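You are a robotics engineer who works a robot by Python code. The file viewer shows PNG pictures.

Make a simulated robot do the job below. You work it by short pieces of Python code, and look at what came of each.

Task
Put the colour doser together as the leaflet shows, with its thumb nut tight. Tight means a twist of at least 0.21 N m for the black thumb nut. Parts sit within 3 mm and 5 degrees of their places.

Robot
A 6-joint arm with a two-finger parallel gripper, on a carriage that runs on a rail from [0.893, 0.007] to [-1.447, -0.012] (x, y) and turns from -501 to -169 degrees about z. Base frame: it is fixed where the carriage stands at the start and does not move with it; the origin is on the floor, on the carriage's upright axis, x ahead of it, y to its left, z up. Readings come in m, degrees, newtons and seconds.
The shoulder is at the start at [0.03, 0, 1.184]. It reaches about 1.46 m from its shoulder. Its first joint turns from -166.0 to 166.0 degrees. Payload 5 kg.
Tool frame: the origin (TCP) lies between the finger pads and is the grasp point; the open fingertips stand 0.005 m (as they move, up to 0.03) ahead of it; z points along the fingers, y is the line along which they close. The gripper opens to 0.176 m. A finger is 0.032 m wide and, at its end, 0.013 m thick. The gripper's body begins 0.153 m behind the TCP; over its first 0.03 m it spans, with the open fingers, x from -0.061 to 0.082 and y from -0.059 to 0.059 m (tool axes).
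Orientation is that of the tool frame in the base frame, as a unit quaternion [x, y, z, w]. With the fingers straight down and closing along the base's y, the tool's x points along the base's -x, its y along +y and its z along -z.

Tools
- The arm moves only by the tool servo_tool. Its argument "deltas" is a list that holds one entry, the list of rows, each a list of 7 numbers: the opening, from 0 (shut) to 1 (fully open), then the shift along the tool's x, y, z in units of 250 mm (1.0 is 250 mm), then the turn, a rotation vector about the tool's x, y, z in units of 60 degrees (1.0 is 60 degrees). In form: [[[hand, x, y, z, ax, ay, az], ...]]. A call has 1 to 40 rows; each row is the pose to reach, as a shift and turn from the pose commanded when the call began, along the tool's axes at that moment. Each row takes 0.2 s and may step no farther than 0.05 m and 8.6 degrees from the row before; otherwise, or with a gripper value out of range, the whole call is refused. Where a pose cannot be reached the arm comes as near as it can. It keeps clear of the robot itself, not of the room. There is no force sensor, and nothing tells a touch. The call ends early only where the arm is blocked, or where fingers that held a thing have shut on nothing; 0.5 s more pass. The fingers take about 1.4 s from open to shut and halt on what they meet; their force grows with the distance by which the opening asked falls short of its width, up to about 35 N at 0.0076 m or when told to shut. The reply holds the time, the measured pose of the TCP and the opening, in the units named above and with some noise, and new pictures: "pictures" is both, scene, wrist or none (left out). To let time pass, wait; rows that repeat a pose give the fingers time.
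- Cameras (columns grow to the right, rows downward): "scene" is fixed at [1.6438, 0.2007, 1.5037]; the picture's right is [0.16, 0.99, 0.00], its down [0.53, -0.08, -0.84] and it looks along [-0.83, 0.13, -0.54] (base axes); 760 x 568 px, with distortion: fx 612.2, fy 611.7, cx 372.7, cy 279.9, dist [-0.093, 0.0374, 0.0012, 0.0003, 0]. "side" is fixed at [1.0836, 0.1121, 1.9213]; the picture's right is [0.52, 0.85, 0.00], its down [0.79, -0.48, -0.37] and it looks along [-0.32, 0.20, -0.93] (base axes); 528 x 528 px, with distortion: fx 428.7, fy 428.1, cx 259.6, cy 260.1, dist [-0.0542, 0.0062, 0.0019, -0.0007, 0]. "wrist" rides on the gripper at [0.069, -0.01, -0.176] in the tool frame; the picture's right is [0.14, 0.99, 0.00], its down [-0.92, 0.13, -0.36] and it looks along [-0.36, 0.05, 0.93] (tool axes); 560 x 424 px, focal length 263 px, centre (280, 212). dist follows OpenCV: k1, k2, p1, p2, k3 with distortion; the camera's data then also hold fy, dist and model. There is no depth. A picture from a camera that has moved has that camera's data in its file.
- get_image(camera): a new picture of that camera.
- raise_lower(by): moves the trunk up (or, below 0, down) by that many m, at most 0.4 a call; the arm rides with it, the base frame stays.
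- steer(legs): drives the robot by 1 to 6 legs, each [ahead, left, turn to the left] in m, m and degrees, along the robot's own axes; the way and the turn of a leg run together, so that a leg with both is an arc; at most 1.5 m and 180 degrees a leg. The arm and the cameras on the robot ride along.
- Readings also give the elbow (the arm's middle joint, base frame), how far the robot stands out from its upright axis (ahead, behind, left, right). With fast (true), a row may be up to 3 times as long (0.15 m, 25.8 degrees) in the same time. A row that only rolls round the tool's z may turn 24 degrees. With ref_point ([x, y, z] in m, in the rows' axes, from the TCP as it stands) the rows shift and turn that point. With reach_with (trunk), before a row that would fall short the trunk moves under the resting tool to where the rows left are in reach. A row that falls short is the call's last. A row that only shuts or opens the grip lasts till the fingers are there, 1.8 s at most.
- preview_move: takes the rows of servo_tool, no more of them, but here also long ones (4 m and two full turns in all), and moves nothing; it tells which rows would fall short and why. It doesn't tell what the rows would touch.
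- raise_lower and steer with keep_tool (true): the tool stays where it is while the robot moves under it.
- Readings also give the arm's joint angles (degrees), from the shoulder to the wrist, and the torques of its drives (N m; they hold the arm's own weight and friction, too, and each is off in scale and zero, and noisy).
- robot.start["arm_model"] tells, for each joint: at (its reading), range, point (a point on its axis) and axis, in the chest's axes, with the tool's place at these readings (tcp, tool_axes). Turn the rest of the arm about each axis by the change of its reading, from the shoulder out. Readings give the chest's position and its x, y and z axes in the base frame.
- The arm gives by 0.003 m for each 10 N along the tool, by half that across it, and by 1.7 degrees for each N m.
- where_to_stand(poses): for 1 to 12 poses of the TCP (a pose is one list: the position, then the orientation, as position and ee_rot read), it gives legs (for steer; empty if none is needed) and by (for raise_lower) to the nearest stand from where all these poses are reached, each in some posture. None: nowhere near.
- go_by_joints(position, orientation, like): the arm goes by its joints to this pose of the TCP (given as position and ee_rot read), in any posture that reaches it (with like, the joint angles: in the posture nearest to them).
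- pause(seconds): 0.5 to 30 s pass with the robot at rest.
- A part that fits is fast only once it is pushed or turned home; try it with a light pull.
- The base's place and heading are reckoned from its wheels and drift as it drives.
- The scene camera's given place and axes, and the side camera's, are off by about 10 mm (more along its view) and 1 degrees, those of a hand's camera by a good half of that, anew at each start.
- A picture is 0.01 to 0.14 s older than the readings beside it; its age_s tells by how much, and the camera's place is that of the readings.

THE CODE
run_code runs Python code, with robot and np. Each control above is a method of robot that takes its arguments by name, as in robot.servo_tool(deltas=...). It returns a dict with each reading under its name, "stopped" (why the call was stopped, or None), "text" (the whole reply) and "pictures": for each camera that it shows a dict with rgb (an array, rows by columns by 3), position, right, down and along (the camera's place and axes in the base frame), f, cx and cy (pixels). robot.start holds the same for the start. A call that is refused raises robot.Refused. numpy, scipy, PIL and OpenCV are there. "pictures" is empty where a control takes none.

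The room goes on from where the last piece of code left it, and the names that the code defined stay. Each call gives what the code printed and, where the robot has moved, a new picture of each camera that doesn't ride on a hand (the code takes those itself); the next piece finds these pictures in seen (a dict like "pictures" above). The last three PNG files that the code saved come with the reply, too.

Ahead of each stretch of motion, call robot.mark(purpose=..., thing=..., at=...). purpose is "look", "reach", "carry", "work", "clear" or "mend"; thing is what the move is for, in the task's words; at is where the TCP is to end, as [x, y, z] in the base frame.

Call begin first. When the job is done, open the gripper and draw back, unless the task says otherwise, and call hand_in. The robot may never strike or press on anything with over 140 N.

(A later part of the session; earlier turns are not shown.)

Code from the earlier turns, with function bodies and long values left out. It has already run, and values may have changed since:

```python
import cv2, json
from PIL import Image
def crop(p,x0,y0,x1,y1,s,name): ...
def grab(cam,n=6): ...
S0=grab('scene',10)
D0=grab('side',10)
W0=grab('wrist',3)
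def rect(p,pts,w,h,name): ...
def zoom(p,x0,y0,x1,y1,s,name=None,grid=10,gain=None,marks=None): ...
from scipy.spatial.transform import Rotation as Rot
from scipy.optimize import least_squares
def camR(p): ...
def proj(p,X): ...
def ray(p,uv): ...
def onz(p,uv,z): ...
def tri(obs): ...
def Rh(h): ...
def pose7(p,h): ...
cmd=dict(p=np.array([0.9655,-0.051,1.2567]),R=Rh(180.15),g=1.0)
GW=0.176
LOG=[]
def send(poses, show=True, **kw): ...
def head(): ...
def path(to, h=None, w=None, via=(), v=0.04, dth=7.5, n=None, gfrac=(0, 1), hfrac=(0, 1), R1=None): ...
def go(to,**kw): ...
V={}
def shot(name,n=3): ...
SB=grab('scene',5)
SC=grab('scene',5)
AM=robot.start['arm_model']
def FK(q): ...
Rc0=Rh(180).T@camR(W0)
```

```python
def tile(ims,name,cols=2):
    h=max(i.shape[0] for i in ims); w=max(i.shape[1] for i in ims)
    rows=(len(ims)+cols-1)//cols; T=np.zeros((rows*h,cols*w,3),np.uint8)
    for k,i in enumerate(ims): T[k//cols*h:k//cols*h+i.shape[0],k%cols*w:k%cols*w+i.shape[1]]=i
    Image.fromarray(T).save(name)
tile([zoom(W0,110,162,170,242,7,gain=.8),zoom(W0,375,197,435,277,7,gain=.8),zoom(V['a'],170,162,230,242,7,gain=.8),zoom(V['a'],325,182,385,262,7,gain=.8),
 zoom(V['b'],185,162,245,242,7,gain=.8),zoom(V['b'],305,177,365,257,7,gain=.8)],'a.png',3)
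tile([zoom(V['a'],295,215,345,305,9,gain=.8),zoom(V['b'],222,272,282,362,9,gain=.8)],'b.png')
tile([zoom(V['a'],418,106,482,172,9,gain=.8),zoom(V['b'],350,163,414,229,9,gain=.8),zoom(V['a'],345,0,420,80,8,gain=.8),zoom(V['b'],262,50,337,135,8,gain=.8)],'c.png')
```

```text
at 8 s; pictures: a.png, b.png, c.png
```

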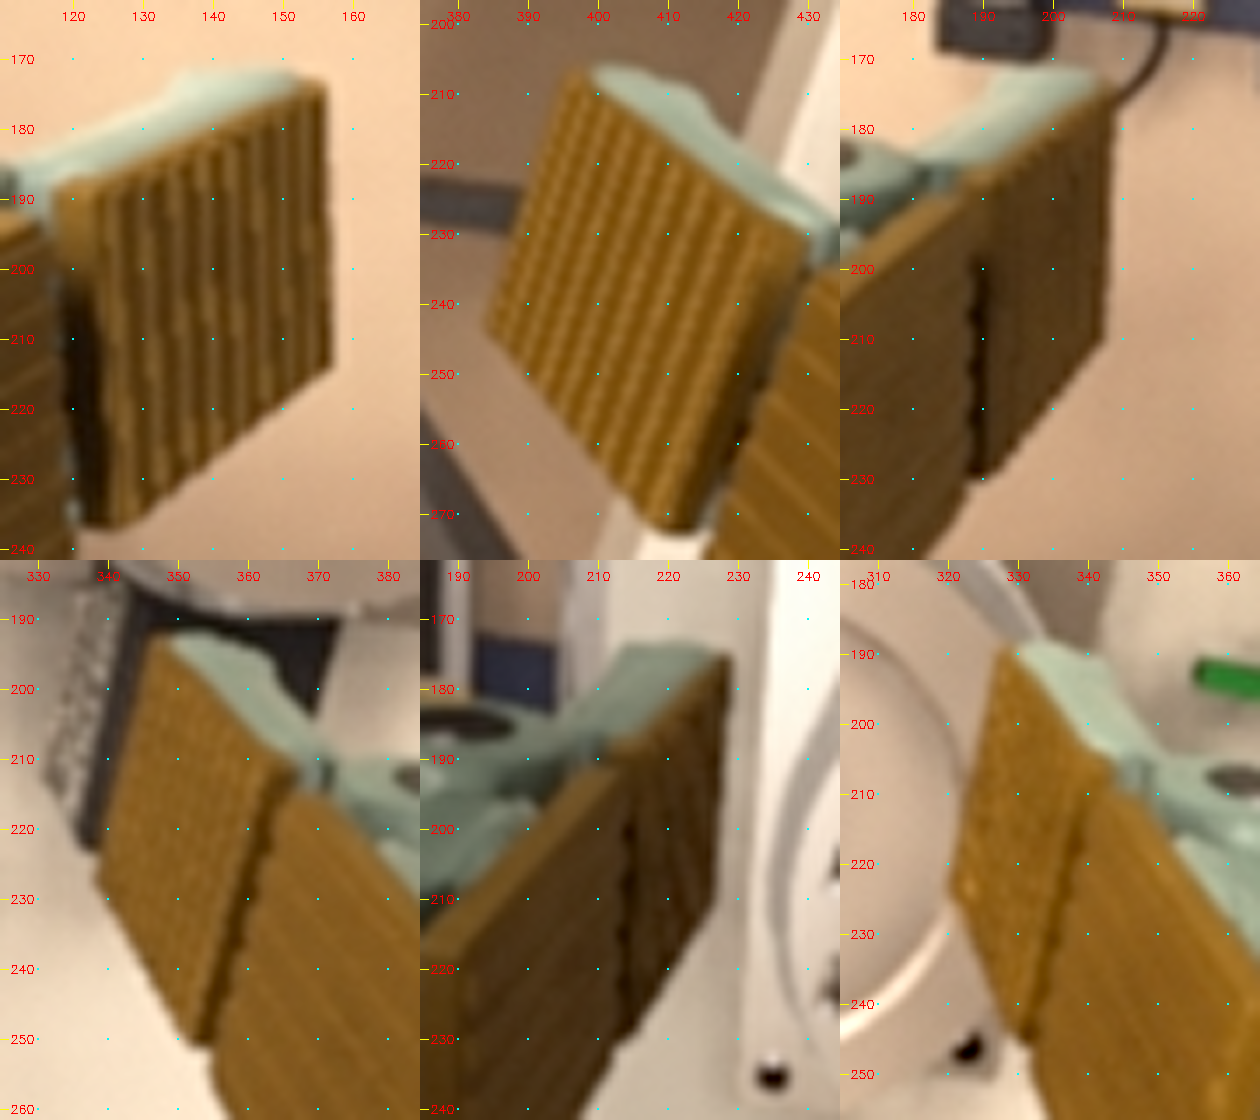

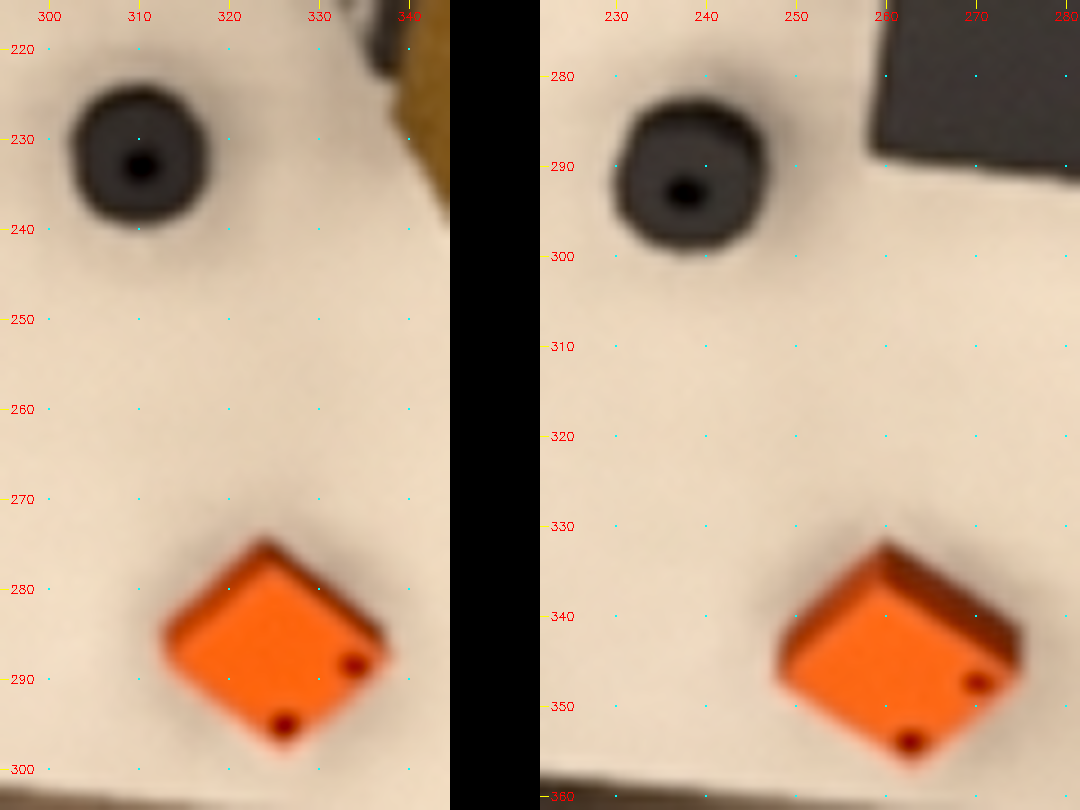

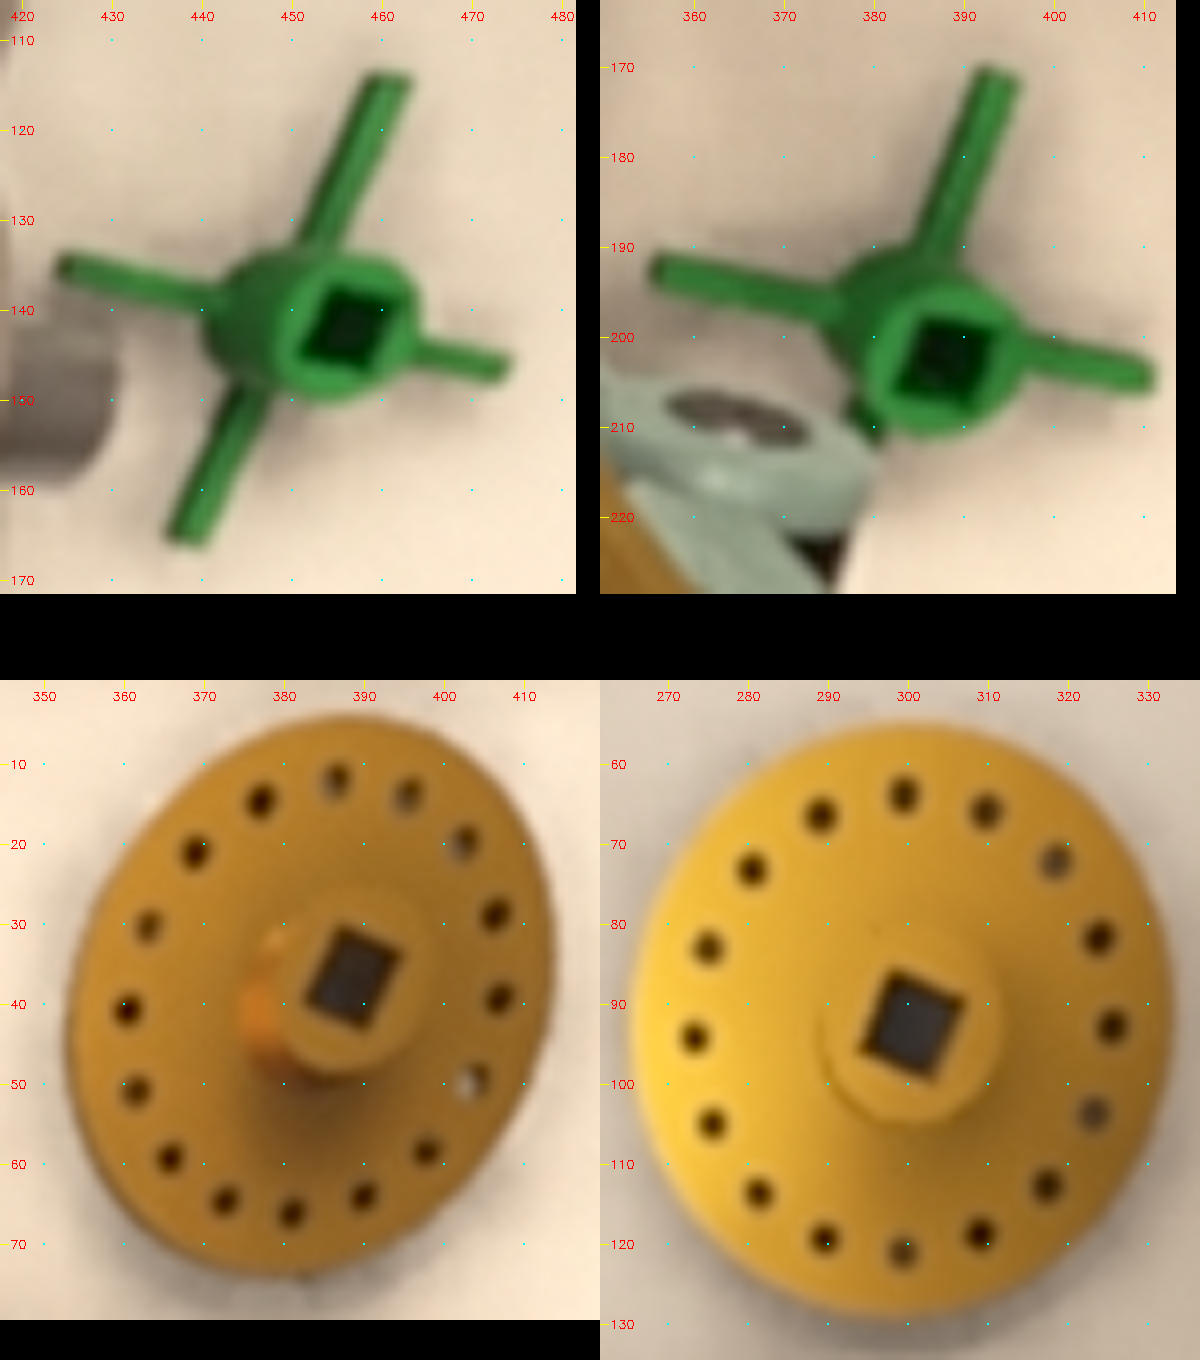

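```python
PAR={};PRI={};OBS=[]
def par(n,v,s=None):
    PAR[n]=np.atleast_1d(np.array(v,float)).copy()
    if s is not None: PRI[n]=(PAR[n].copy(),np.ones_like(PAR[n])*s)
    elif n in PRI: del PRI[n]
def ex(d): return cv2.Rodrigues(np.radians(np.array(d,float)))[0]
def Rz(a):
    a=np.radians(a); return np.array([[np.cos(a),-np.sin(a),0],[np.sin(a),np.cos(a),0],[0,0,1]])
# all in mm / deg
par('wc',[69,-10,-176,0,0,0],[5,5,5,.6,.6,.6])
par('S',[0]*6,[12,10,10,1,1,1]); par('D',[0]*6,[10,10,14,1,1,1])
def addview(k,r=None,sp=.5,sr=.08):
    p=V[k]; d=[np.degrees(Rot.from_matrix(camR(p)@Rc0.T@p['tR'].T).as_rotvec())]
    if r is not None: d.append(np.degrees(Rot.from_matrix(Rot.from_quat(r['ee_rot']).as_matrix()@p['tR'].T).as_rotvec()))
    par('v'+k,np.r_[0,0,0,np.mean(d,0)],[sp]*3+[sr]*3)
def toolpose(k,Q=None):
    Q=Q or PAR; d=Q['v'+k]; return V[k]['tp']*1000+d[:3], ex(d[3:])@V[k]['tR']
RS=camR(S0);RD=camR(D0)
def cam(k,Q=None):
    Q=Q or PAR
    if k=='S': return S0['position']*1000+Q['S'][:3], ex(Q['S'][3:])@RS, S0
    if k=='D': return D0['position']*1000+Q['D'][:3], ex(Q['D'][3:])@RD, D0
    w=Q['wc']; Rc=ex(w[3:])@Rc0
    if k=='T': return w[:3],Rc,W0
    p,R=toolpose(k,Q); return p+R@w[:3],R@Rc,W0
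def pj(c,X):
    o,R,p=cam(c) if isinstance(c,str) else c
    Y=(np.atleast_2d(X)-o)@R; x=Y[:,0]/Y[:,2]; y=Y[:,1]/Y[:,2]
    if 'dist' in p:
        k1,k2,p1,p2,k3=p['dist']; r2=x*x+y*y; k=1+k1*r2+k2*r2*r2
        x,y=x*k+2*p1*x*y+p2*(r2+2*x*x), y*k+p1*(r2+2*y*y)+2*p2*x*y
    return np.c_[p['f']*x+p['cx']-.5,p.get('fy',p['f'])*y+p['cy']-.5]
def asdict(k):
    o,R,p=cam(k); d={a:p[a] for a in ('f','fy','dist') if a in p}; d.update(cx=p['cx']-.5,cy=p['cy']-.5,position=o,right=R[:,0],down=R[:,1],along=R[:,2]); return d
def oz(k,uv,z): return onz(asdict(k),uv,z)
def tr(**o): return tri([(asdict(k),uv) for k,uv in o.items()])
def ob(tag,c,fn,uv,s=.3,nrm=None): OBS.append((tag,c,fn,np.atleast_2d(np.array(uv,float)),s,nrm))
def solve(free=None,verbose=True,tags=None):
    names=[n for n in PAR if free is None or n in free]; sz=np.cumsum([0]+[len(PAR[n]) for n in names])
    O=[o for o in OBS if tags is None or tags(o)]
    def un(x):
        Q=dict(PAR); Q.update({n:x[sz[i]:sz[i+1]] for i,n in enumerate(names)}); return Q
    def parts(x):
        Q=un(x); cs={}; out=[]
        for tag,c,fn,uv,s,nrm in O:
            if c not in cs: cs[c]=cam(c,Q)
            e=pj(cs[c],fn(Q))-uv
            out.append((e if nrm is None else (e*nrm).sum(1)).ravel()/s)
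        return Q,out
    def res(x):
        Q,out=parts(x); e=np.concatenate(out); e=np.sign(e)*np.sqrt(2*2.25*(np.sqrt(1+e*e/2.25)-1))
        return np.concatenate([e]+[(Q[n]-PRI[n][0])/PRI[n][1] for n in names if n in PRI])
    def jac(x):
        r0=res(x); J=np.empty((len(r0),len(x)))
        for i in range(len(x)):
            y=x.copy(); y[i]+=1e-3; J[:,i]=(res(y)-r0)/1e-3
        return J
    s=least_squares(res,np.concatenate([PAR[n] for n in names]),jac=jac,max_nfev=25,ftol=1e-5)
    Q,out=parts(s.x); PAR.update({n:Q[n].copy() for n in names})
    sd=np.sqrt(np.diag(np.linalg.pinv(s.jac.T@s.jac)))
    if verbose:
        print('cost',round(s.cost,1),'n',len(s.fun))
        for i,n in enumerate(names):
            if verbose is True or n in verbose: print(' ',n,PAR[n].round(2),'+-',sd[sz[i]:sz[i+1]].round(2))
        print('  big:',[(o[0],o[1],round(float(np.sqrt(np.mean(e**2))*o[4]),2)) for o,e in zip(O,out) if np.sqrt(np.mean(e**2))>1.5])
def blob(p,uv,r=3,ch=None):
    g=p['f32'].mean(2) if ch is None else p['f32'][...,ch]
    u,v=np.round(uv).astype(int); ys,xs=np.mgrid[v-r-1:v+r+2,u-r-1:u+r+2]; m=(xs-uv[0])**2+(ys-uv[1])**2<=(r+.7)**2
    z=g[ys,xs][m]; x=xs[m]-uv[0]; y=ys[m]-uv[1]
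    f=lambda a:(a[0]+a[1]*x+a[2]*y)*(1-a[3]/(1+np.exp((np.hypot(x-a[4],y-a[5])-a[6])/.55)))-z
    s=least_squares(f,[z.max(),0,0,.6,0.01,0.01,r/2]); return np.array(uv)+s.x[4:6]
for (c,r),k in zip(LOG,'abc'): addview(k,r)
IM=dict(V); IM.update(S=S0,D=D0)
# housing: x,y,yaw ; plate screw half spacing, z
par('H',[817,430,0]); par('hs',[70,863])
def Hw(Q,L): return np.atleast_2d(L)@Rz(Q['H'][2]).T+[Q['H'][0],Q['H'][1],0]
scr={(-1,-1):dict(S=(380,308),D=(273.3,261),a=(328,89),b=(242.3,144.6)),(1,-1):dict(S=(395.3,357.5),D=(303,305),a=(312,177),b=(234.9,235)),
 (1,1):dict(S=(478,348.5),D=(348.1,277.6),a=(390.2,187.1),b=(322.6,246.1)),(-1,1):dict(D=(317.4,235.7),a=(415.5,101.9),b=(341.9,158.5))}
for sg,o in scr.items():
    for c,uv in o.items(): ob('scr',c,lambda Q,sg=sg:Hw(Q,[sg[0]*Q['hs'][0],sg[1]*Q['hs'][0],Q['hs'][1]]),uv,.25)
def point(n,init,s=.3,**o):
    if init is not None: par(n,init)
    for c,uv in o.items(): ob(n,c,lambda Q,n=n:Q[n],uv,s)
point('nut',[987,376,870],S=(418.5,395.6),D=(331.3,335.5),a=(310.2,233),b=(237.7,293))
point('oh1',[1106,447,870],S=(488.7,450),D=(383,361.6),a=(333.9,288.5),b=(270.2,347.4))
point('oh2',[1124,435,870],S=(484.5,461.4),D=(383.4,370.7),a=(326.1,295.2),b=(262.7,354))
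point('ghub',[796,574,883],S=(503,305),D=(351.6,234),a=(456.2,142),b=(387.7,202.6))
par('tipz',[990])
for c,uv in dict(S=(431,266.3),D=(316,250.7),a=(389.9,152.7),b=(287.4,237)).items(): ob('tip',c,lambda Q:Hw(Q,[0,0,Q['tipz'][0]]),uv,.5)
# disc: x,y,z(top face),yaw of the bore ; shape: hole ring r, phase, hub height, bore half side
par('disc',[670,426,862,-12]); par('ds',[33,19,20,5.6])
def ring(Q,i):
    a=np.radians(Q['ds'][1]+180-22.5*np.array(i)); return np.c_[Q['ds'][0]*np.cos(a),Q['ds'][0]*np.sin(a),0*a]
def bore(Q): h=Q['ds'][3]; return np.array([[-h,-h,1],[-h,h,1],[h,h,1],[h,-h,1]])*[1,1,Q['ds'][2]]
def Dw(Q,L): return np.atleast_2d(L)@Rz(Q['disc'][3]).T+Q['disc'][:3]
hol={'c':{0:(279.7,150.6),1:(292,152.8),2:(302.6,159.6),3:(309.3,169.4),6:(302.2,202.3),7:(292.6,208.5),8:(281.2,211),9:(269.8,209.2),10:(259.8,203.2),11:(252.7,194),13:(251.2,171),14:(257.4,160.6),15:(267.4,153.3)},
'b':{0:(299.5,63.8),1:(309.8,66),2:(318.5,72.3),3:(323.9,81.7),4:(325.5,92.8),5:(323.3,103.7),6:(317.5,112.7),7:(309,118.8),8:(299.3,121),9:(289.5,119.3),10:(281.3,113.6),11:(275.5,105),12:(273.3,94.2),13:(275,83),14:(280.5,73.2),15:(289.2,66.5)},
'a':{3:(406.4,28.8),4:(406.9,39.3),6:(397.8,58.4),7:(389.9,64.1),8:(381,66.1),9:(372.6,64.6),10:(365.7,59.2),11:(361.5,50.8),12:(360.4,40.8),13:(363,30.3),14:(368.9,21.1),15:(377.1,14.7)}}
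for c,h in hol.items():
    ob('dring',c,lambda Q,i=list(h):Dw(Q,ring(Q,i)),[blob(IM[c],uv,3,0) for uv in h.values()],.25)
for c,uv in dict(c=[(276.6,178.4),(288.7,183.2),(284,194.8),(272.3,190)],b=[(298,85.3),(307.6,89.2),(303.2,100),(293.6,96)],a=[(387,29.8),(395,33.4),(390.2,43.7),(382.2,40.1)]).items(): ob('bore',c,lambda Q:Dw(Q,bore(Q)),uv,.35)
for c,uv in dict(S=(407.7,274.7),D=(280,223.8)).items(): ob('dhub',c,lambda Q:Dw(Q,[0,0,Q['ds'][2]]),uv,.3)
# finger pad tip corners in the tool frame
par('fw',[15],2); par('fz',[5,20,25,28],[1,10,10,10]); par('fy',[0],.7)
fing=[(175.8,[(156.1,173.8),(157.3,214.2),(395.5,206.5),(383.5,243.3)]),(110.2,[(208.7,174.3),(207.2,210.3),(346.2,192.6),(337.8,227.2)]),
(79.8,[(228.9,175.3),(226.4,210.8),(327.2,188.9),(320,223)]),(51.6,[(246.7,177),(243.5,211.8),(310.2,185.6),(303.6,219.8)])]
for i,(w,uv) in enumerate(fing):
    ob('fing%d'%i,'T',lambda Q,i=i,w=w:np.array([[sx*Q['fw'][0],sy*(w/2+Q['fy'][0]),Q['fz'][i]] for sy in(-1,1) for sx in (1,-1)]),uv,.5)
ob('fingS','S',lambda Q:(lambda p,R:np.array([[-Q['fw'][0],sy*(25.8+Q['fy'][0]),Q['fz'][3]] for sy in(-1,1)])@R.T+p)(*toolpose('c',Q)),[(394.5,256.6),(422,254.5)],.5)
import time; t=time.time(); solve(); print(time.time()-t)
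```

```text
cost 22.0 n 258
  wc [  70.73   -6.04 -179.49    0.24   -0.14   -0.1 ] +- [0.5  0.6  1.12 0.14 0.12 0.1 ]
  S [ 4.57 -4.37  7.38  0.38 -0.2  -0.26] +- [3.87 3.13 4.25 0.2  0.21 0.14]
  D [ 3.4   3.22  2.15 -0.21 -0.19  0.35] +- [6.   5.81 4.14 0.32 0.3  0.16]
  va [-0.31 -0.26 -0.53 -0.21  0.02  0.  ] +- [0.43 0.42 0.44 0.07 0.07 0.06]
  vb [ 0.96 -0.38  0.28 -0.1  -0.25  0.14] +- [0.35 0.35 0.4  0.07 0.07 0.06]
  vc [-0.66  0.64  0.23 -0.26  0.06 -0.03] +- [0.42 0.38 0.46 0.08 0.08 0.07]
  H [819.86 433.03   0.43] +- [0.54 0.55 0.13]
  hs [ 70.8  864.79] +- [0.21 1.43]
  nut [994.93 377.57 874.73] +- [0.97 0.79 1.59]
  oh1 [1112.66  448.76  873.05] +- [1.31 1.02 1.69]
  oh2 [1131.06  436.66  873.42] +- [1.37 1.04 1.7 ]
  ghub [798.16 578.34 882.48] +- [0.65 0.86 1.54]
  tipz [990.06] +- [1.4]
  disc [674.14 429.36 865.47 -13.15] +- [0.51 0.44 1.42 0.76]
  ds [33.9  22.68 18.69  6.53] +- [0.11 0.76 0.45 0.09]
  fw [15.53] +- [0.12]
  fz [ 5.12 24.7  28.72 31.22] +- [0.96 1.17 1.22 1.19]
  fy [0.42] +- [0.2]
  big: []
1.5039937496185303
at 8 s; pictures: none, as the robot has not moved
```

```python
from scipy.ndimage import map_coordinates, gaussian_filter1d
def circ(c,r,a=None):
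    a=np.radians(np.arange(0,361,5) if a is None else np.array(a,float)); return np.c_[c[0]+r*np.cos(a),c[1]+r*np.sin(a),c[2]+0*a]
def edges(c,fn,angs,w=2.5,mode='edge',thr=2):
    # fn(Q,angs)->3D ; returns kept angs, uv, normals
    angs=np.array(angs,float); im=IM[c]['f32'] if c in IM else V[c]['f32']
    u=pj(c,fn(PAR,angs)); t=pj(c,fn(PAR,angs+.01))-u; t/=np.linalg.norm(t,axis=1,keepdims=True); n=np.c_[t[:,1],-t[:,0]]
    return edges2(im,u,n,angs,w,mode,thr)
def edges2(im,u,n,angs,w,mode,thr):
    s=np.arange(-w-1.5,w+1.5,.1); P=u[:,None]+n[:,None]*s[None,:,None]
    pr=np.stack([map_coordinates(im[...,k],[P[...,1],P[...,0]],order=3,mode='nearest') for k in range(3)],-1)
    if mode=='edge': g=np.linalg.norm(gaussian_filter1d(pr,4,axis=1,order=1),axis=2)*10
    elif mode=='dark': g=gaussian_filter1d(pr.mean(2),6,axis=1,order=2)*100
    g[:,np.abs(s)>w]=0; j=g.argmax(1); ok=(g.max(1)>thr)&(np.abs(s[j])<w-.15)
    return angs[ok],(u+n*s[j][:,None])[ok],n[ok]
def obedge(tag,c,fn,angs,s=.4,**kw):
    global OBS
    OBS=[o for o in OBS if not(o[0]==tag and o[1]==c)]
    a,uv,n=edges(c,fn,angs,**kw)
    if len(a): ob(tag,c,lambda Q,a=a:fn(Q,a),uv,s,n)
    return len(a)
def fitc(c,uvs,cen):
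    # radius and z of a circle about cen through picked pixels
    f=lambda x:np.linalg.norm(oz(c,np.array(uvs,float),x[1])[:,:2]-cen[:2],axis=1)-x[0]
    s=least_squares(f,[50,900]); return s.x.round(1),s.fun.round(1)
H=PAR['H']
print('ring outer',fitc('c',[(263,283.2),(323.5,330),(280,373),(208,335)],H), fitc('S',[(432,316.7),(465.7,296),(392.6,296),(421,276.3)],H))
print('recess',fitc('c',[(263,296),(308,326),(220.7,326),(278,364)],H), fitc('b',[(287,180),(249.8,212),(284,247)],H))
print('shoulder',fitc('c',[(265,267.7),(327.8,315),(203.2,315)],H),fitc('S',[(432,327.6),(388.5,302),(469.4,306)],H))
print('ring foot c',oz('c',(265,275),915),oz('c',(265,275),920),'S',oz('S',(432,323.7),915),oz('S',(432,323.7),920))
def onx(k,uv,x,ax=0):
    p=asdict(k); d=ray(p,uv); return p['position']+d*(x-p['position'][ax])/d[ax]
for uv in [(260,322),(271.2,323),(256,363),(269,364.5),(257,377),(265.7,377)]: print(uv,onx('c',uv,H[0]-6))
for uv in [(426.6,301),(433.5,300.6),(426.6,276.5),(434.6,276.5)]: print(uv,onx('S',uv,H[0]+6))
print('pins',tr(b=(246.3,203),a=(340.3,133.7),c=(215.8,319),S=(398,294)),tr(b=(244.8,219.5),a=(337,149.3),S=(401,301.5)))
print('pin tops',tr(a=(344.2,134.2),c=(211.8,332.5),S=(398.3,285)),tr(a=(341,150.8),c=(210.2,349.5),S=(401.4,292.5)))
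print('table',tr(S=(458.8,464.2),b=(247.9,342.8)),tr(S=(391,363.5),a=(305.7,180.7)))
print('hub r',[np.linalg.norm(oz('c',uv,884.2)[:2]-PAR['disc'][:2]).round(1) for uv in [(294,186),(267,186),(281,173)]])
print('disc r',[np.linalg.norm(oz('c',uv,865.5)[:2]-PAR['disc'][:2]).round(1) for uv in [(280,139.7),(320.8,180),(281,219.3)]])
```

```text
ring outer (array([ 61.6, 932.8]), array([ 0.4,  0.7,  0.8, -1.8])) (array([ 61.4, 932.6]), array([-0.4,  0.4,  0.4, -0.4]))
recess (array([ 46.8, 933.6]), array([ 0.6, -0.1, -1. ,  0.5])) (array([ 46.2, 928.8]), array([-0.1,  0.1, -0.1]))
shoulder (array([ 69. , 916.5]), array([-0.1,  0.6, -0.5])) (array([ 68.8, 916.6]), array([ 0. , -0.5,  0.5]))
ring foot c [761.2515 425.8131 915.    ] [757.7603 425.6965 920.    ] S [875.5155 425.3142 915.    ] [881.9983 423.3935 920.    ]
(260, 322) [813.8591 427.392  925.4096]
(271.2, 323) [813.8591 439.4607 924.9855]
(256, 363) [813.8591 427.6129 974.1981]
(269, 364.5) [813.8591 439.3724 974.2739]
(257, 377) [813.8591 429.6763 987.2094]
(265.7, 377) [813.8591 437.0897 986.3761]
(426.6, 301) [825.8591 427.6188 925.7849]
(433.5, 300.6) [825.8591 439.6165 925.3518]
(426.6, 276.5) [825.8591 424.8422 974.9419]
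(434.6, 276.5) [825.8591 438.4456 973.657 ]
pins (array([809.1148, 381.3608, 933.2158]), [array([-0.2,  0. ]), array([ 0.6, -0. ]), array([-0.3, -0. ]), array([-0.1,  0.2])]) (array([831.3071, 381.5921, 933.1088]), [array([-0.2, -0.2]), array([0.6, 0.3]), array([-0.4,  0.1])])
pin tops (array([808.3175, 381.8755, 951.2594]), [array([0. , 0.1]), array([-0.2, -0.2]), array([ 0.1, -0. ])]) (array([830.6237, 382.1537, 951.1953]), [array([-0.3,  0.2]), array([ 0.7, -0.2]), array([-0.2, -0.2])])
table (array([1120.3097,  405.6227,  861.3797]), [array([ 0.1, -0. ]), array([-0.1, -0. ])]) (array([900.7133, 353.7674, 861.071 ]), [array([-0.1,  0. ]), array([0.1, 0. ])])
hub r [np.float64(13.9), np.float64(13.8), np.float64(14.4)]
disc r [np.float64(44.9), np.float64(43.9), np.float64(44.1)]
at 8 s; pictures: none, as the robot has not moved
```

```python
d=PAR['disc']
robot.mark(purpose="reach",thing="brass dosing disc",at=[d[0]/1000,d[1]/1000,0.9005])
r=go([d[0]/1000+.0003,d[1]/1000-.0003,0.9005],h=166.6,w=0.042,v=0.022); shot('d'); addview('d',r); IM['d']=V['d']
zoom(V['d'],200,130,360,270,7,'a.png',gain=1,marks=[pj('d',Dw(PAR,bore(PAR)[[0,1,2,3,0]])),pj('d',circ(d,44)),pj('T',[0,0,900.5-884.2])])
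p=grab('scene',4); zoom(p,360,200,470,310,8,'b.png',gain=1)
```

```text
t 9.5 cmd [0.6744 0.4291 0.9005] h 166.6 err mm [-1.  -0.2  1.6] deg [ 0.    0.   -0.04] grip 0.0417 stop None 
   q [-47.2, 36.4, 0.0, 129.5, 0.1, 14.0, 60.7] tau [0.18, -60.38, -0.16, -7.63, -0.29, -0.02, 0.32] trunk [-0.151, 0.199]
at 9 s; pictures: scene, side, a.png, b.png
```

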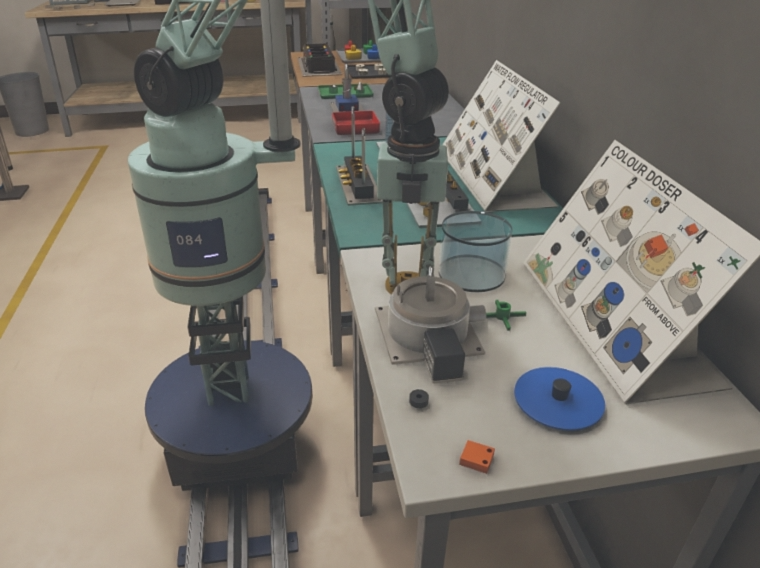

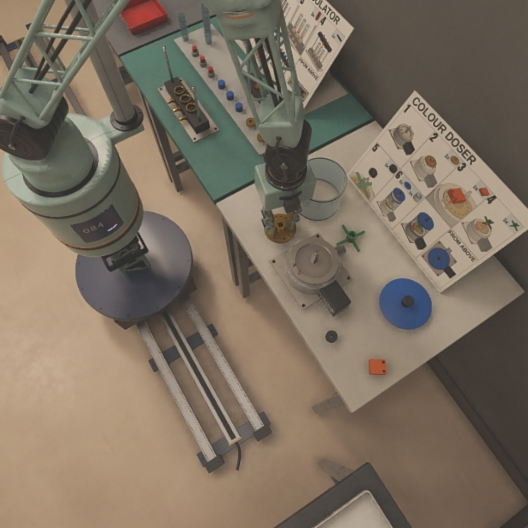

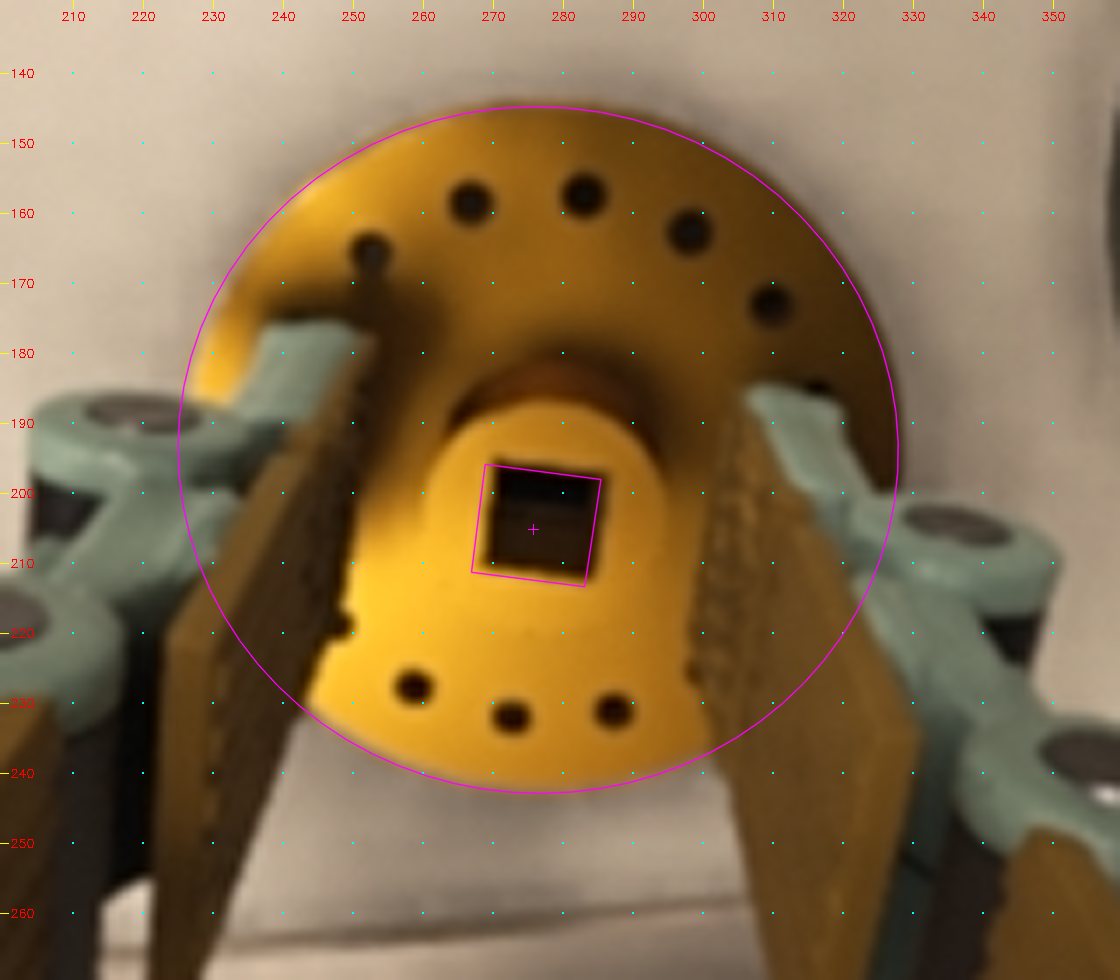

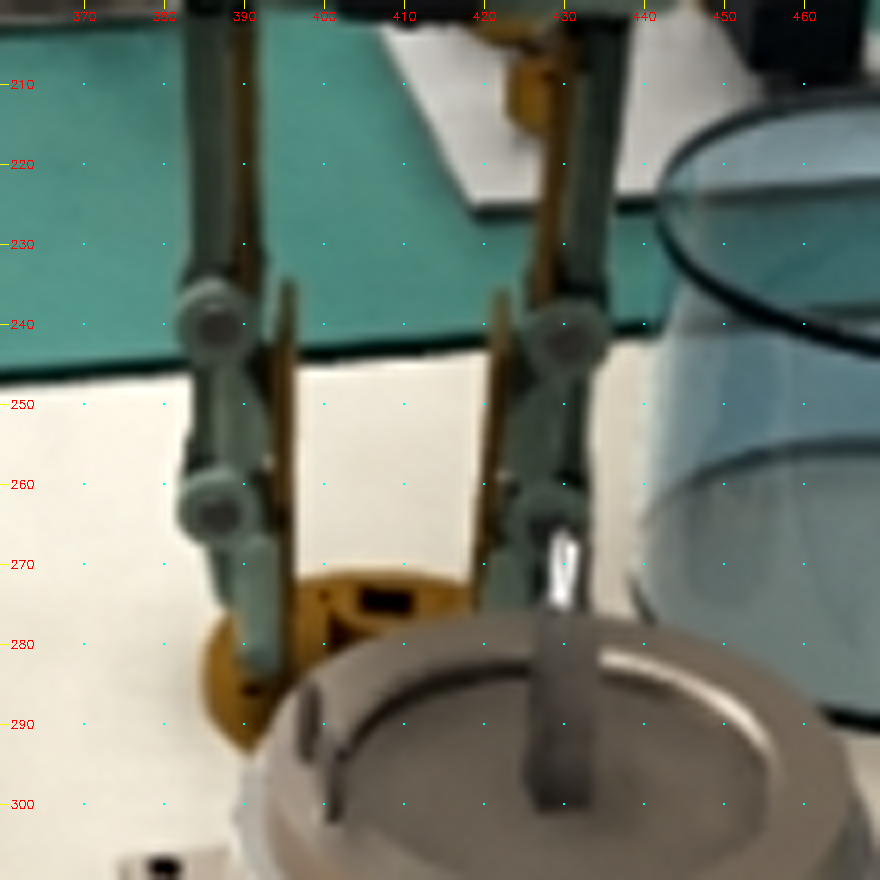

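```python
idx=[15,0,1,2,3,8,9,10]
pr=pj('d',Dw(PAR,ring(PAR,range(16)))); print(pr.round(1).tolist())
def match(c,pr,uvs,r=4,ch=0):
    I=[int(np.linalg.norm(pr-u,axis=1).argmin()) for u in uvs]; return I,[blob(V[c],u,r,ch) for u in uvs]
I,uv=match('d',pr,[(266.8,158.6),(283,157.5),(298.2,162.7),(309.8,173.1),(258.6,227.8),(272.7,232),(287.2,231.1)],5)
ob('dring','d',lambda Q,i=I:Dw(Q,ring(Q,i)),uv,.25)
ob('bore','d',lambda Q:Dw(Q,bore(Q)),[(270,195),(286.6,197),(284.5,212.8),(268.2,210.6)],.35)
def grip(w,n=1): return send([(cmd['p'],cmd['R'],w/GW)]*n)
r=grip(0.016)
shot('d2')
if 0.022<r['grip_width']<0.031:
    H=PAR['H']
    robot.mark(purpose="carry",thing="brass dosing disc onto the shaft",at=[H[0]/1000,H[1]/1000,0.966])
    r=go([H[0]/1000,H[1]/1000,1.042],h=180,via=[[.6744,.429,1.04],[.70,.43,1.065]],hfrac=(.15,1),v=.03); shot('e'); addview('e',r); IM['e']=V['e']
    zoom(V['e'],190,110,370,270,6,'a.png',gain=1)
    SE=grab('scene',6); zoom(SE,385,200,480,320,9,'b.png',gain=1)
```

```text
[[265.4, 158.9], [281.7, 157.9], [297.0, 163.1], [308.7, 173.6], [315.1, 187.5], [315.3, 202.2], [309.8, 215.6], [299.5, 225.9], [286.2, 231.8], [271.6, 232.6], [257.6, 228.3], [246.1, 219.4], [238.8, 206.8], [236.9, 192.3], [241.1, 177.9], [251.1, 166.0]]
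t 10.2 cmd [0.6744 0.4291 0.9005] h 166.6 err mm [-1.2 -0.6  1.4] deg [ 0.    0.   -0.04] grip 0.0275 stop None 
   q [-47.2, 36.4, 0.0, 129.6, 0.1, 13.9, 60.6] tau [1.74, -61.25, 0.89, -7.58, 0.24, 0.15, -0.18] trunk [-0.151, 0.199]
t 13.0 cmd [0.8199 0.433  1.042 ] h 180.0 err mm [-1.7 -0.5  1.5] deg [-0.   -0.23  0.23] grip 0.0275 stop None 
   q [-38.5, 30.2, 0.0, 112.3, -0.2, 37.3, 38.8] tau [-0.6, -66.88, 0.0, -15.66, 0.1, -0.02, 0.02] trunk [-0.151, 0.199]
at 13 s; pictures: scene, side, a.png, b.png
```

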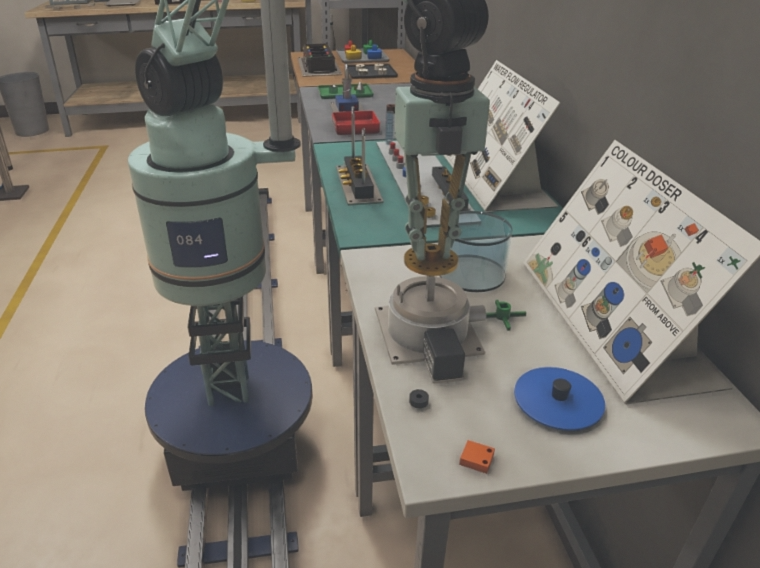

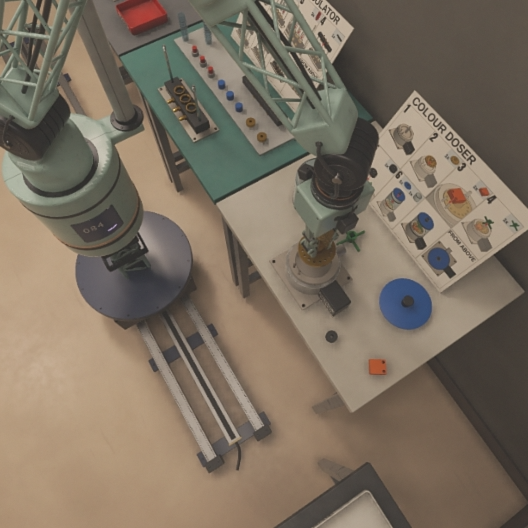

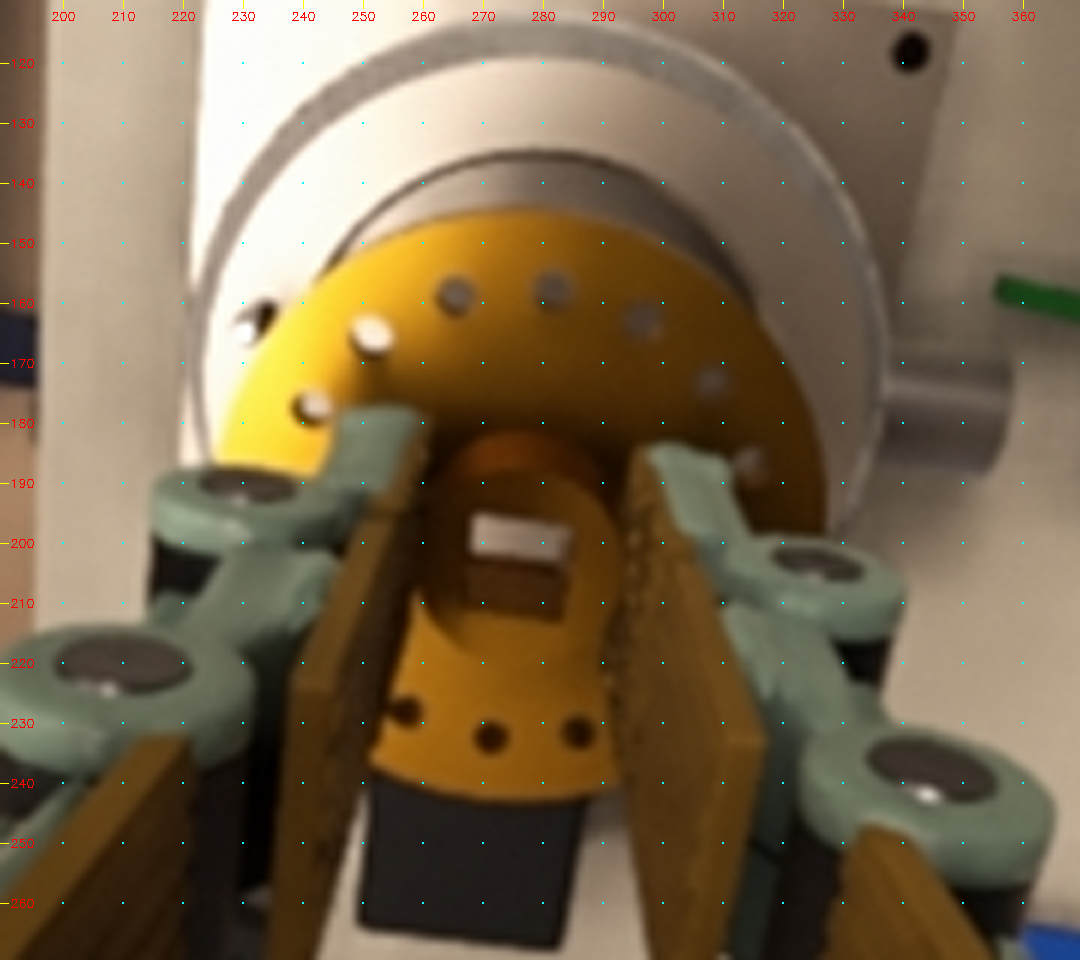

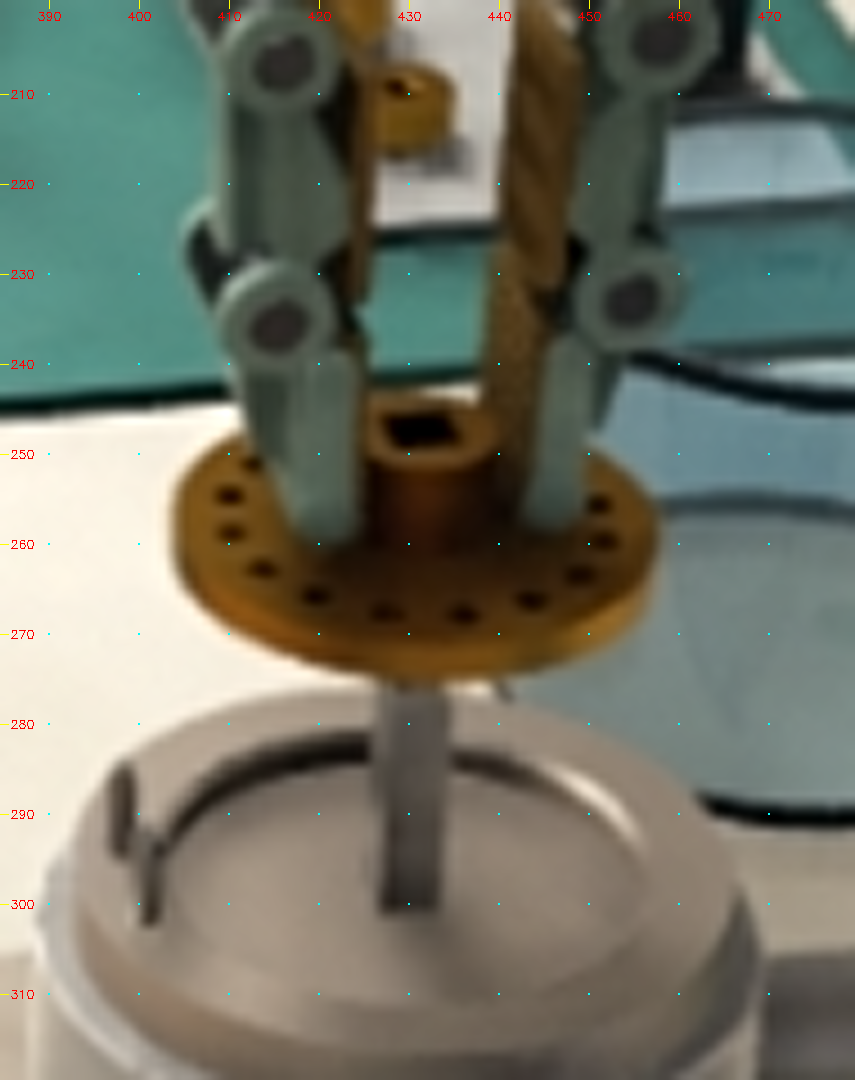

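```python
R180=Rh(180)
def heldT(Q,n,L):  # object frame (z up, x like base at heading 180) -> tool frame
    q=Q[n]; return (np.atleast_2d(L)@ex(q[3:]).T+q[:3])@R180
def heldW(Q,n,k,L):
    p,R=toolpose(k,Q); return heldT(Q,n,L)@R.T+p
par('hd',[0,0,-35.5,0,0,.4],[3,3,3,1,1,2])
ob('hring','T',lambda Q:heldT(Q,'hd',ring(Q,[0,1,2,3,4,8,9,10,14,15])),[(265.5,158.9),(281.6,157.8),(296.7,162.9),(308.1,173.3),(314.4,187),(285.9,231.5),(271.3,232.3),(257.2,228.1),(241.3,177.6),(251.3,165.8)],.3)
ob('hbore','T',lambda Q:heldT(Q,'hd',bore(Q)),[(268.5,195),(285,197.2),(283,213.2),(266.7,211)],.4)
IM['Se']=SE; V['Se']=SE
pr=pj('S',heldW(PAR,'hd','e',ring(PAR,range(16))))
I,uv=match('Se',pr,[(410,254.6),(410.3,258.8),(413.7,262.8),(419.7,265.7),(427.5,267.6),(436,267.8),(443.6,266.2),(449,263.4),(451.7,259.6),(451,255.6)],2)
ob('hringS','S',lambda Q,I=I:heldW(Q,'hd','e',ring(Q,I)),uv,.25)
ob('hboreS','S',lambda Q:heldW(Q,'hd','e',[0,0,Q['ds'][2]]),(431.4,247.2),.3)
def scrobs(k,sgs,r=4):
    for sg in sgs:
        fn=lambda Q,sg=sg:Hw(Q,[sg[0]*Q['hs'][0],sg[1]*Q['hs'][0],Q['hs'][1]])
        u0=pj(k,fn(PAR))[0]; u=blob(V[k],blob(V[k],u0,r),r); print('screw',k,sg,u0.round(1),(u-u0).round(2)); ob('scr',k,fn,u,.25)
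scrobs('e',[(-1,-1),(-1,1)])
par('ringo',[61.5,932.7]); ringo=lambda Q,a:circ([Q['H'][0],Q['H'][1],Q['ringo'][1]],Q['ringo'][0],a)
print(obedge('ringo','e',ringo,np.arange(130,275,8)),obedge('ringo','c',ringo,np.r_[130:235:8,-15:20:8],w=2),obedge('ringo','b',ringo,np.r_[-80:40:8],w=2),obedge('ringo','S',ringo,np.r_[-50:60:8,110:250:8],w=1.5),obedge('ringo','a',ringo,np.r_[0:130:8],w=1.5))
solve(verbose=['wc','va','vb','vc','vd','ve','H','hd','ringo','tipz','ds','disc','fz'])
print('disc bottom centre',heldW(PAR,'hd','e',[0,0,-6.5]),'hub top',heldW(PAR,'hd','e',[0,0,18.7]))
zoom(V['e'],190,85,370,250,6,'a.png',gain=1,marks=[pj('e',ringo(PAR,np.arange(0,361,5))),pj('T',heldT(PAR,'hd',circ([0,0,0],44)))])
zoom(SE,385,200,480,320,9,'b.png',gain=1,marks=[pj('S',ringo(PAR,np.arange(0,361,5))),pj('S',heldW(PAR,'hd','e',circ([0,0,0],44))),pj('S',heldW(PAR,'hd','e',circ([0,0,-7],44)))])
```

```text
screw e (-1, -1) [229.4 100.7] [ 2.07 -1.73]
screw e (-1, 1) [340.4 117.1] [0.96 1.22]
19 19 14 31 14
cost 68.9 n 449
  wc [  70.96   -6.41 -179.98    0.17   -0.14   -0.15] +- [0.37 0.43 1.04 0.09 0.08 0.09]
  va [-0.04 -0.23 -0.74 -0.21 -0.03 -0.04] +- [0.4  0.39 0.41 0.07 0.06 0.06]
  vb [ 1.16  0.01  0.04 -0.06 -0.25  0.12] +- [0.3  0.3  0.33 0.07 0.07 0.05]
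  vc [-0.74  1.22 -0.03 -0.25  0.09 -0.01] +- [0.31 0.29 0.37 0.07 0.07 0.06]
  H [820.44 434.05   0.38] +- [0.4  0.33 0.12]
  tipz [988.95] +- [1.27]
  disc [674.07 430.06 864.54 -12.8 ] +- [0.37 0.31 1.19 0.5 ]
  ds [34.01 22.38 18.61  6.62] +- [0.08 0.49 0.27 0.06]
  fz [ 5.04 24.82 28.91 31.63] +- [0.92 1.12 1.17 1.11]
  vd [ 0.02 -0.26  0.21  0.04 -0.08 -0.05] +- [0.34 0.3  0.42 0.08 0.08 0.07]
  ve [-0.42 -0.72  0.49 -0.07 -0.25  0.24] +- [0.32 0.31 0.41 0.07 0.07 0.07]
  hd [ -0.27  -0.03 -36.31  -0.16  -0.31   0.48] +- [0.27 0.13 1.11 0.27 0.35 0.51]
  ringo [ 62.22 932.23] +- [0.15 1.12]
  big: [('scr', 'e', 1.87)]
disc bottom centre [[819.3948 432.2077 999.6762]] hub top [[ 819.148   432.3072 1024.8748]]
at 13 s; pictures: a.png, b.png
```

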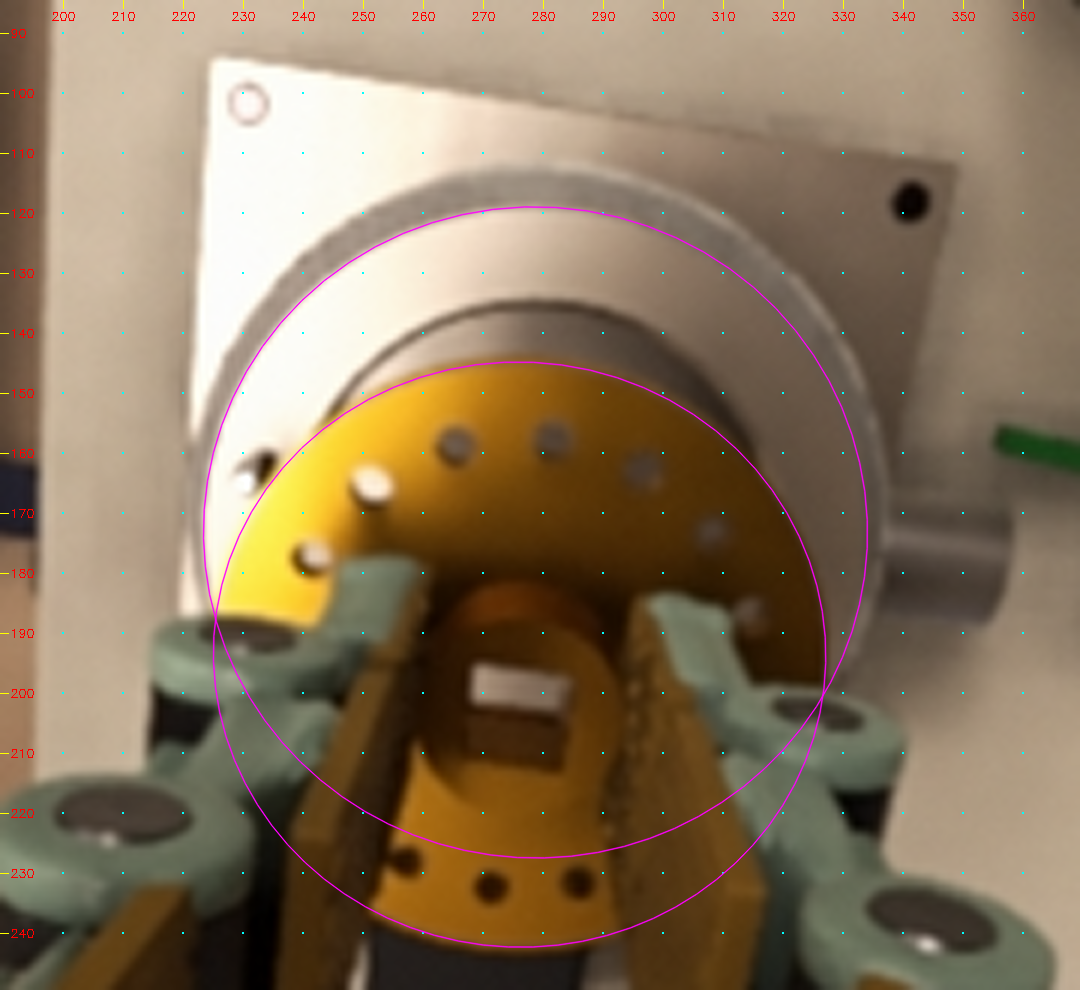

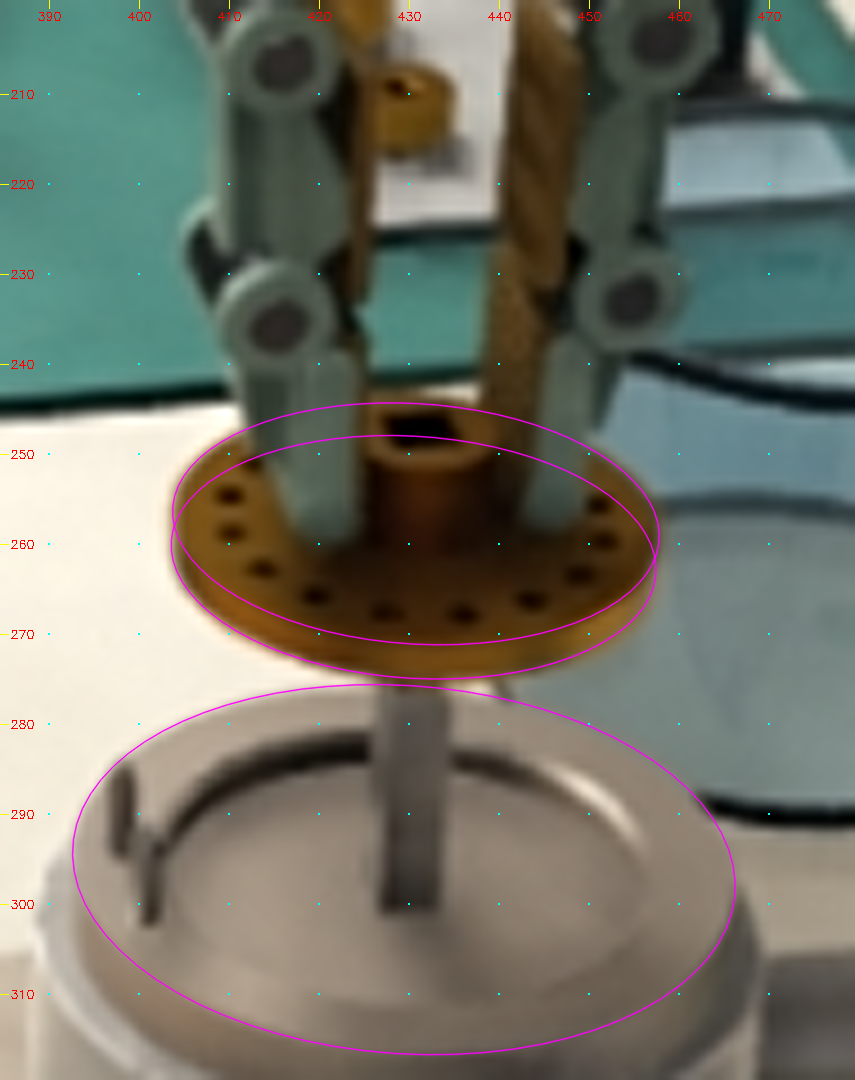

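```python
for i,o in enumerate(OBS):
    if o[0]=='scr' and o[1]=='e' and o[3][0,0]<250: OBS[i]=(o[0],o[1],o[2],np.array([[230.7,101.7]]),o[4],o[5])
for k in 'abcde': PRI['v'+k][1][:3]=.8
solve(verbose=['wc','H','hd','ve'])
b=heldW(PAR,'hd','e',[0,0,-7])[0]; e=PAR['H'][:2]-b[:2]; print(b,e)
def stop(k,r,n=3):
    shot(k,n); addview(k,r,sp=.8); IM[k]=V[k]
r=go(cmd['p']+np.r_[e/1000,-0.020],v=.01); stop('f',r)
SF=grab('scene',6); V['Sf']=SF
scrobs('f',[(-1,1)])
for it in range(2):
    obedge('ringo','f',ringo,np.arange(120,275,6),w=2); solve(free=['vf'],tags=lambda o:o[1]=='f',verbose=it==1)
print('bottom',heldW(PAR,'hd','f',[0,0,-7]),'H',PAR['H'])
zoom(V['f'],190,85,370,250,6,'a.png',gain=1,marks=[pj('f',ringo(PAR,np.arange(0,361,5))),pj('T',heldT(PAR,'hd',circ([0,0,0],44)))])
zoom(SF,385,200,480,320,9,'b.png',gain=1,marks=[pj('S',heldW(PAR,'hd','f',circ([0,0,0],44)))])
```

```text
cost 45.4 n 449
  wc [  70.79   -6.54 -180.05    0.12   -0.09   -0.11] +- [0.38 0.44 1.05 0.09 0.09 0.1 ]
  H [820.31 434.02   0.4 ] +- [0.52 0.44 0.12]
  ve [-0.52 -0.84  0.61 -0.04 -0.25  0.19] +- [0.44 0.43 0.55 0.07 0.07 0.07]
  hd [ -0.29  -0.02 -36.32  -0.12  -0.29   0.45] +- [0.28 0.13 1.15 0.27 0.35 0.51]
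  big: []
[819.2737 432.1193 999.2835] [1.0354 1.9011]
t 14.1 cmd [0.8209 0.4349 1.022 ] h 180.0 err mm [-0.2 -0.4  1.4] deg [-0.   -0.11  0.11] grip 0.0275 stop None 
   q [-38.6, 31.8, 0.0, 112.5, -0.1, 35.6, 38.8] tau [-0.29, -66.52, 0.06, -15.05, 0.1, -0.37, -0.26] trunk [-0.151, 0.199]
screw f (-1, 1) [342.8 117.3] [ 0.47 -0.07]
cost 8.9 n 34
  vf [ 0.31 -0.41  0.23 -0.02 -0.13  0.14] +- [0.16 0.18 0.58 0.08 0.08 0.07]
  big: []
bottom [[821.0543 434.4615 978.9122]] H [820.3092 434.0203   0.3966]
at 14 s; pictures: scene, side, a.png, b.png
```

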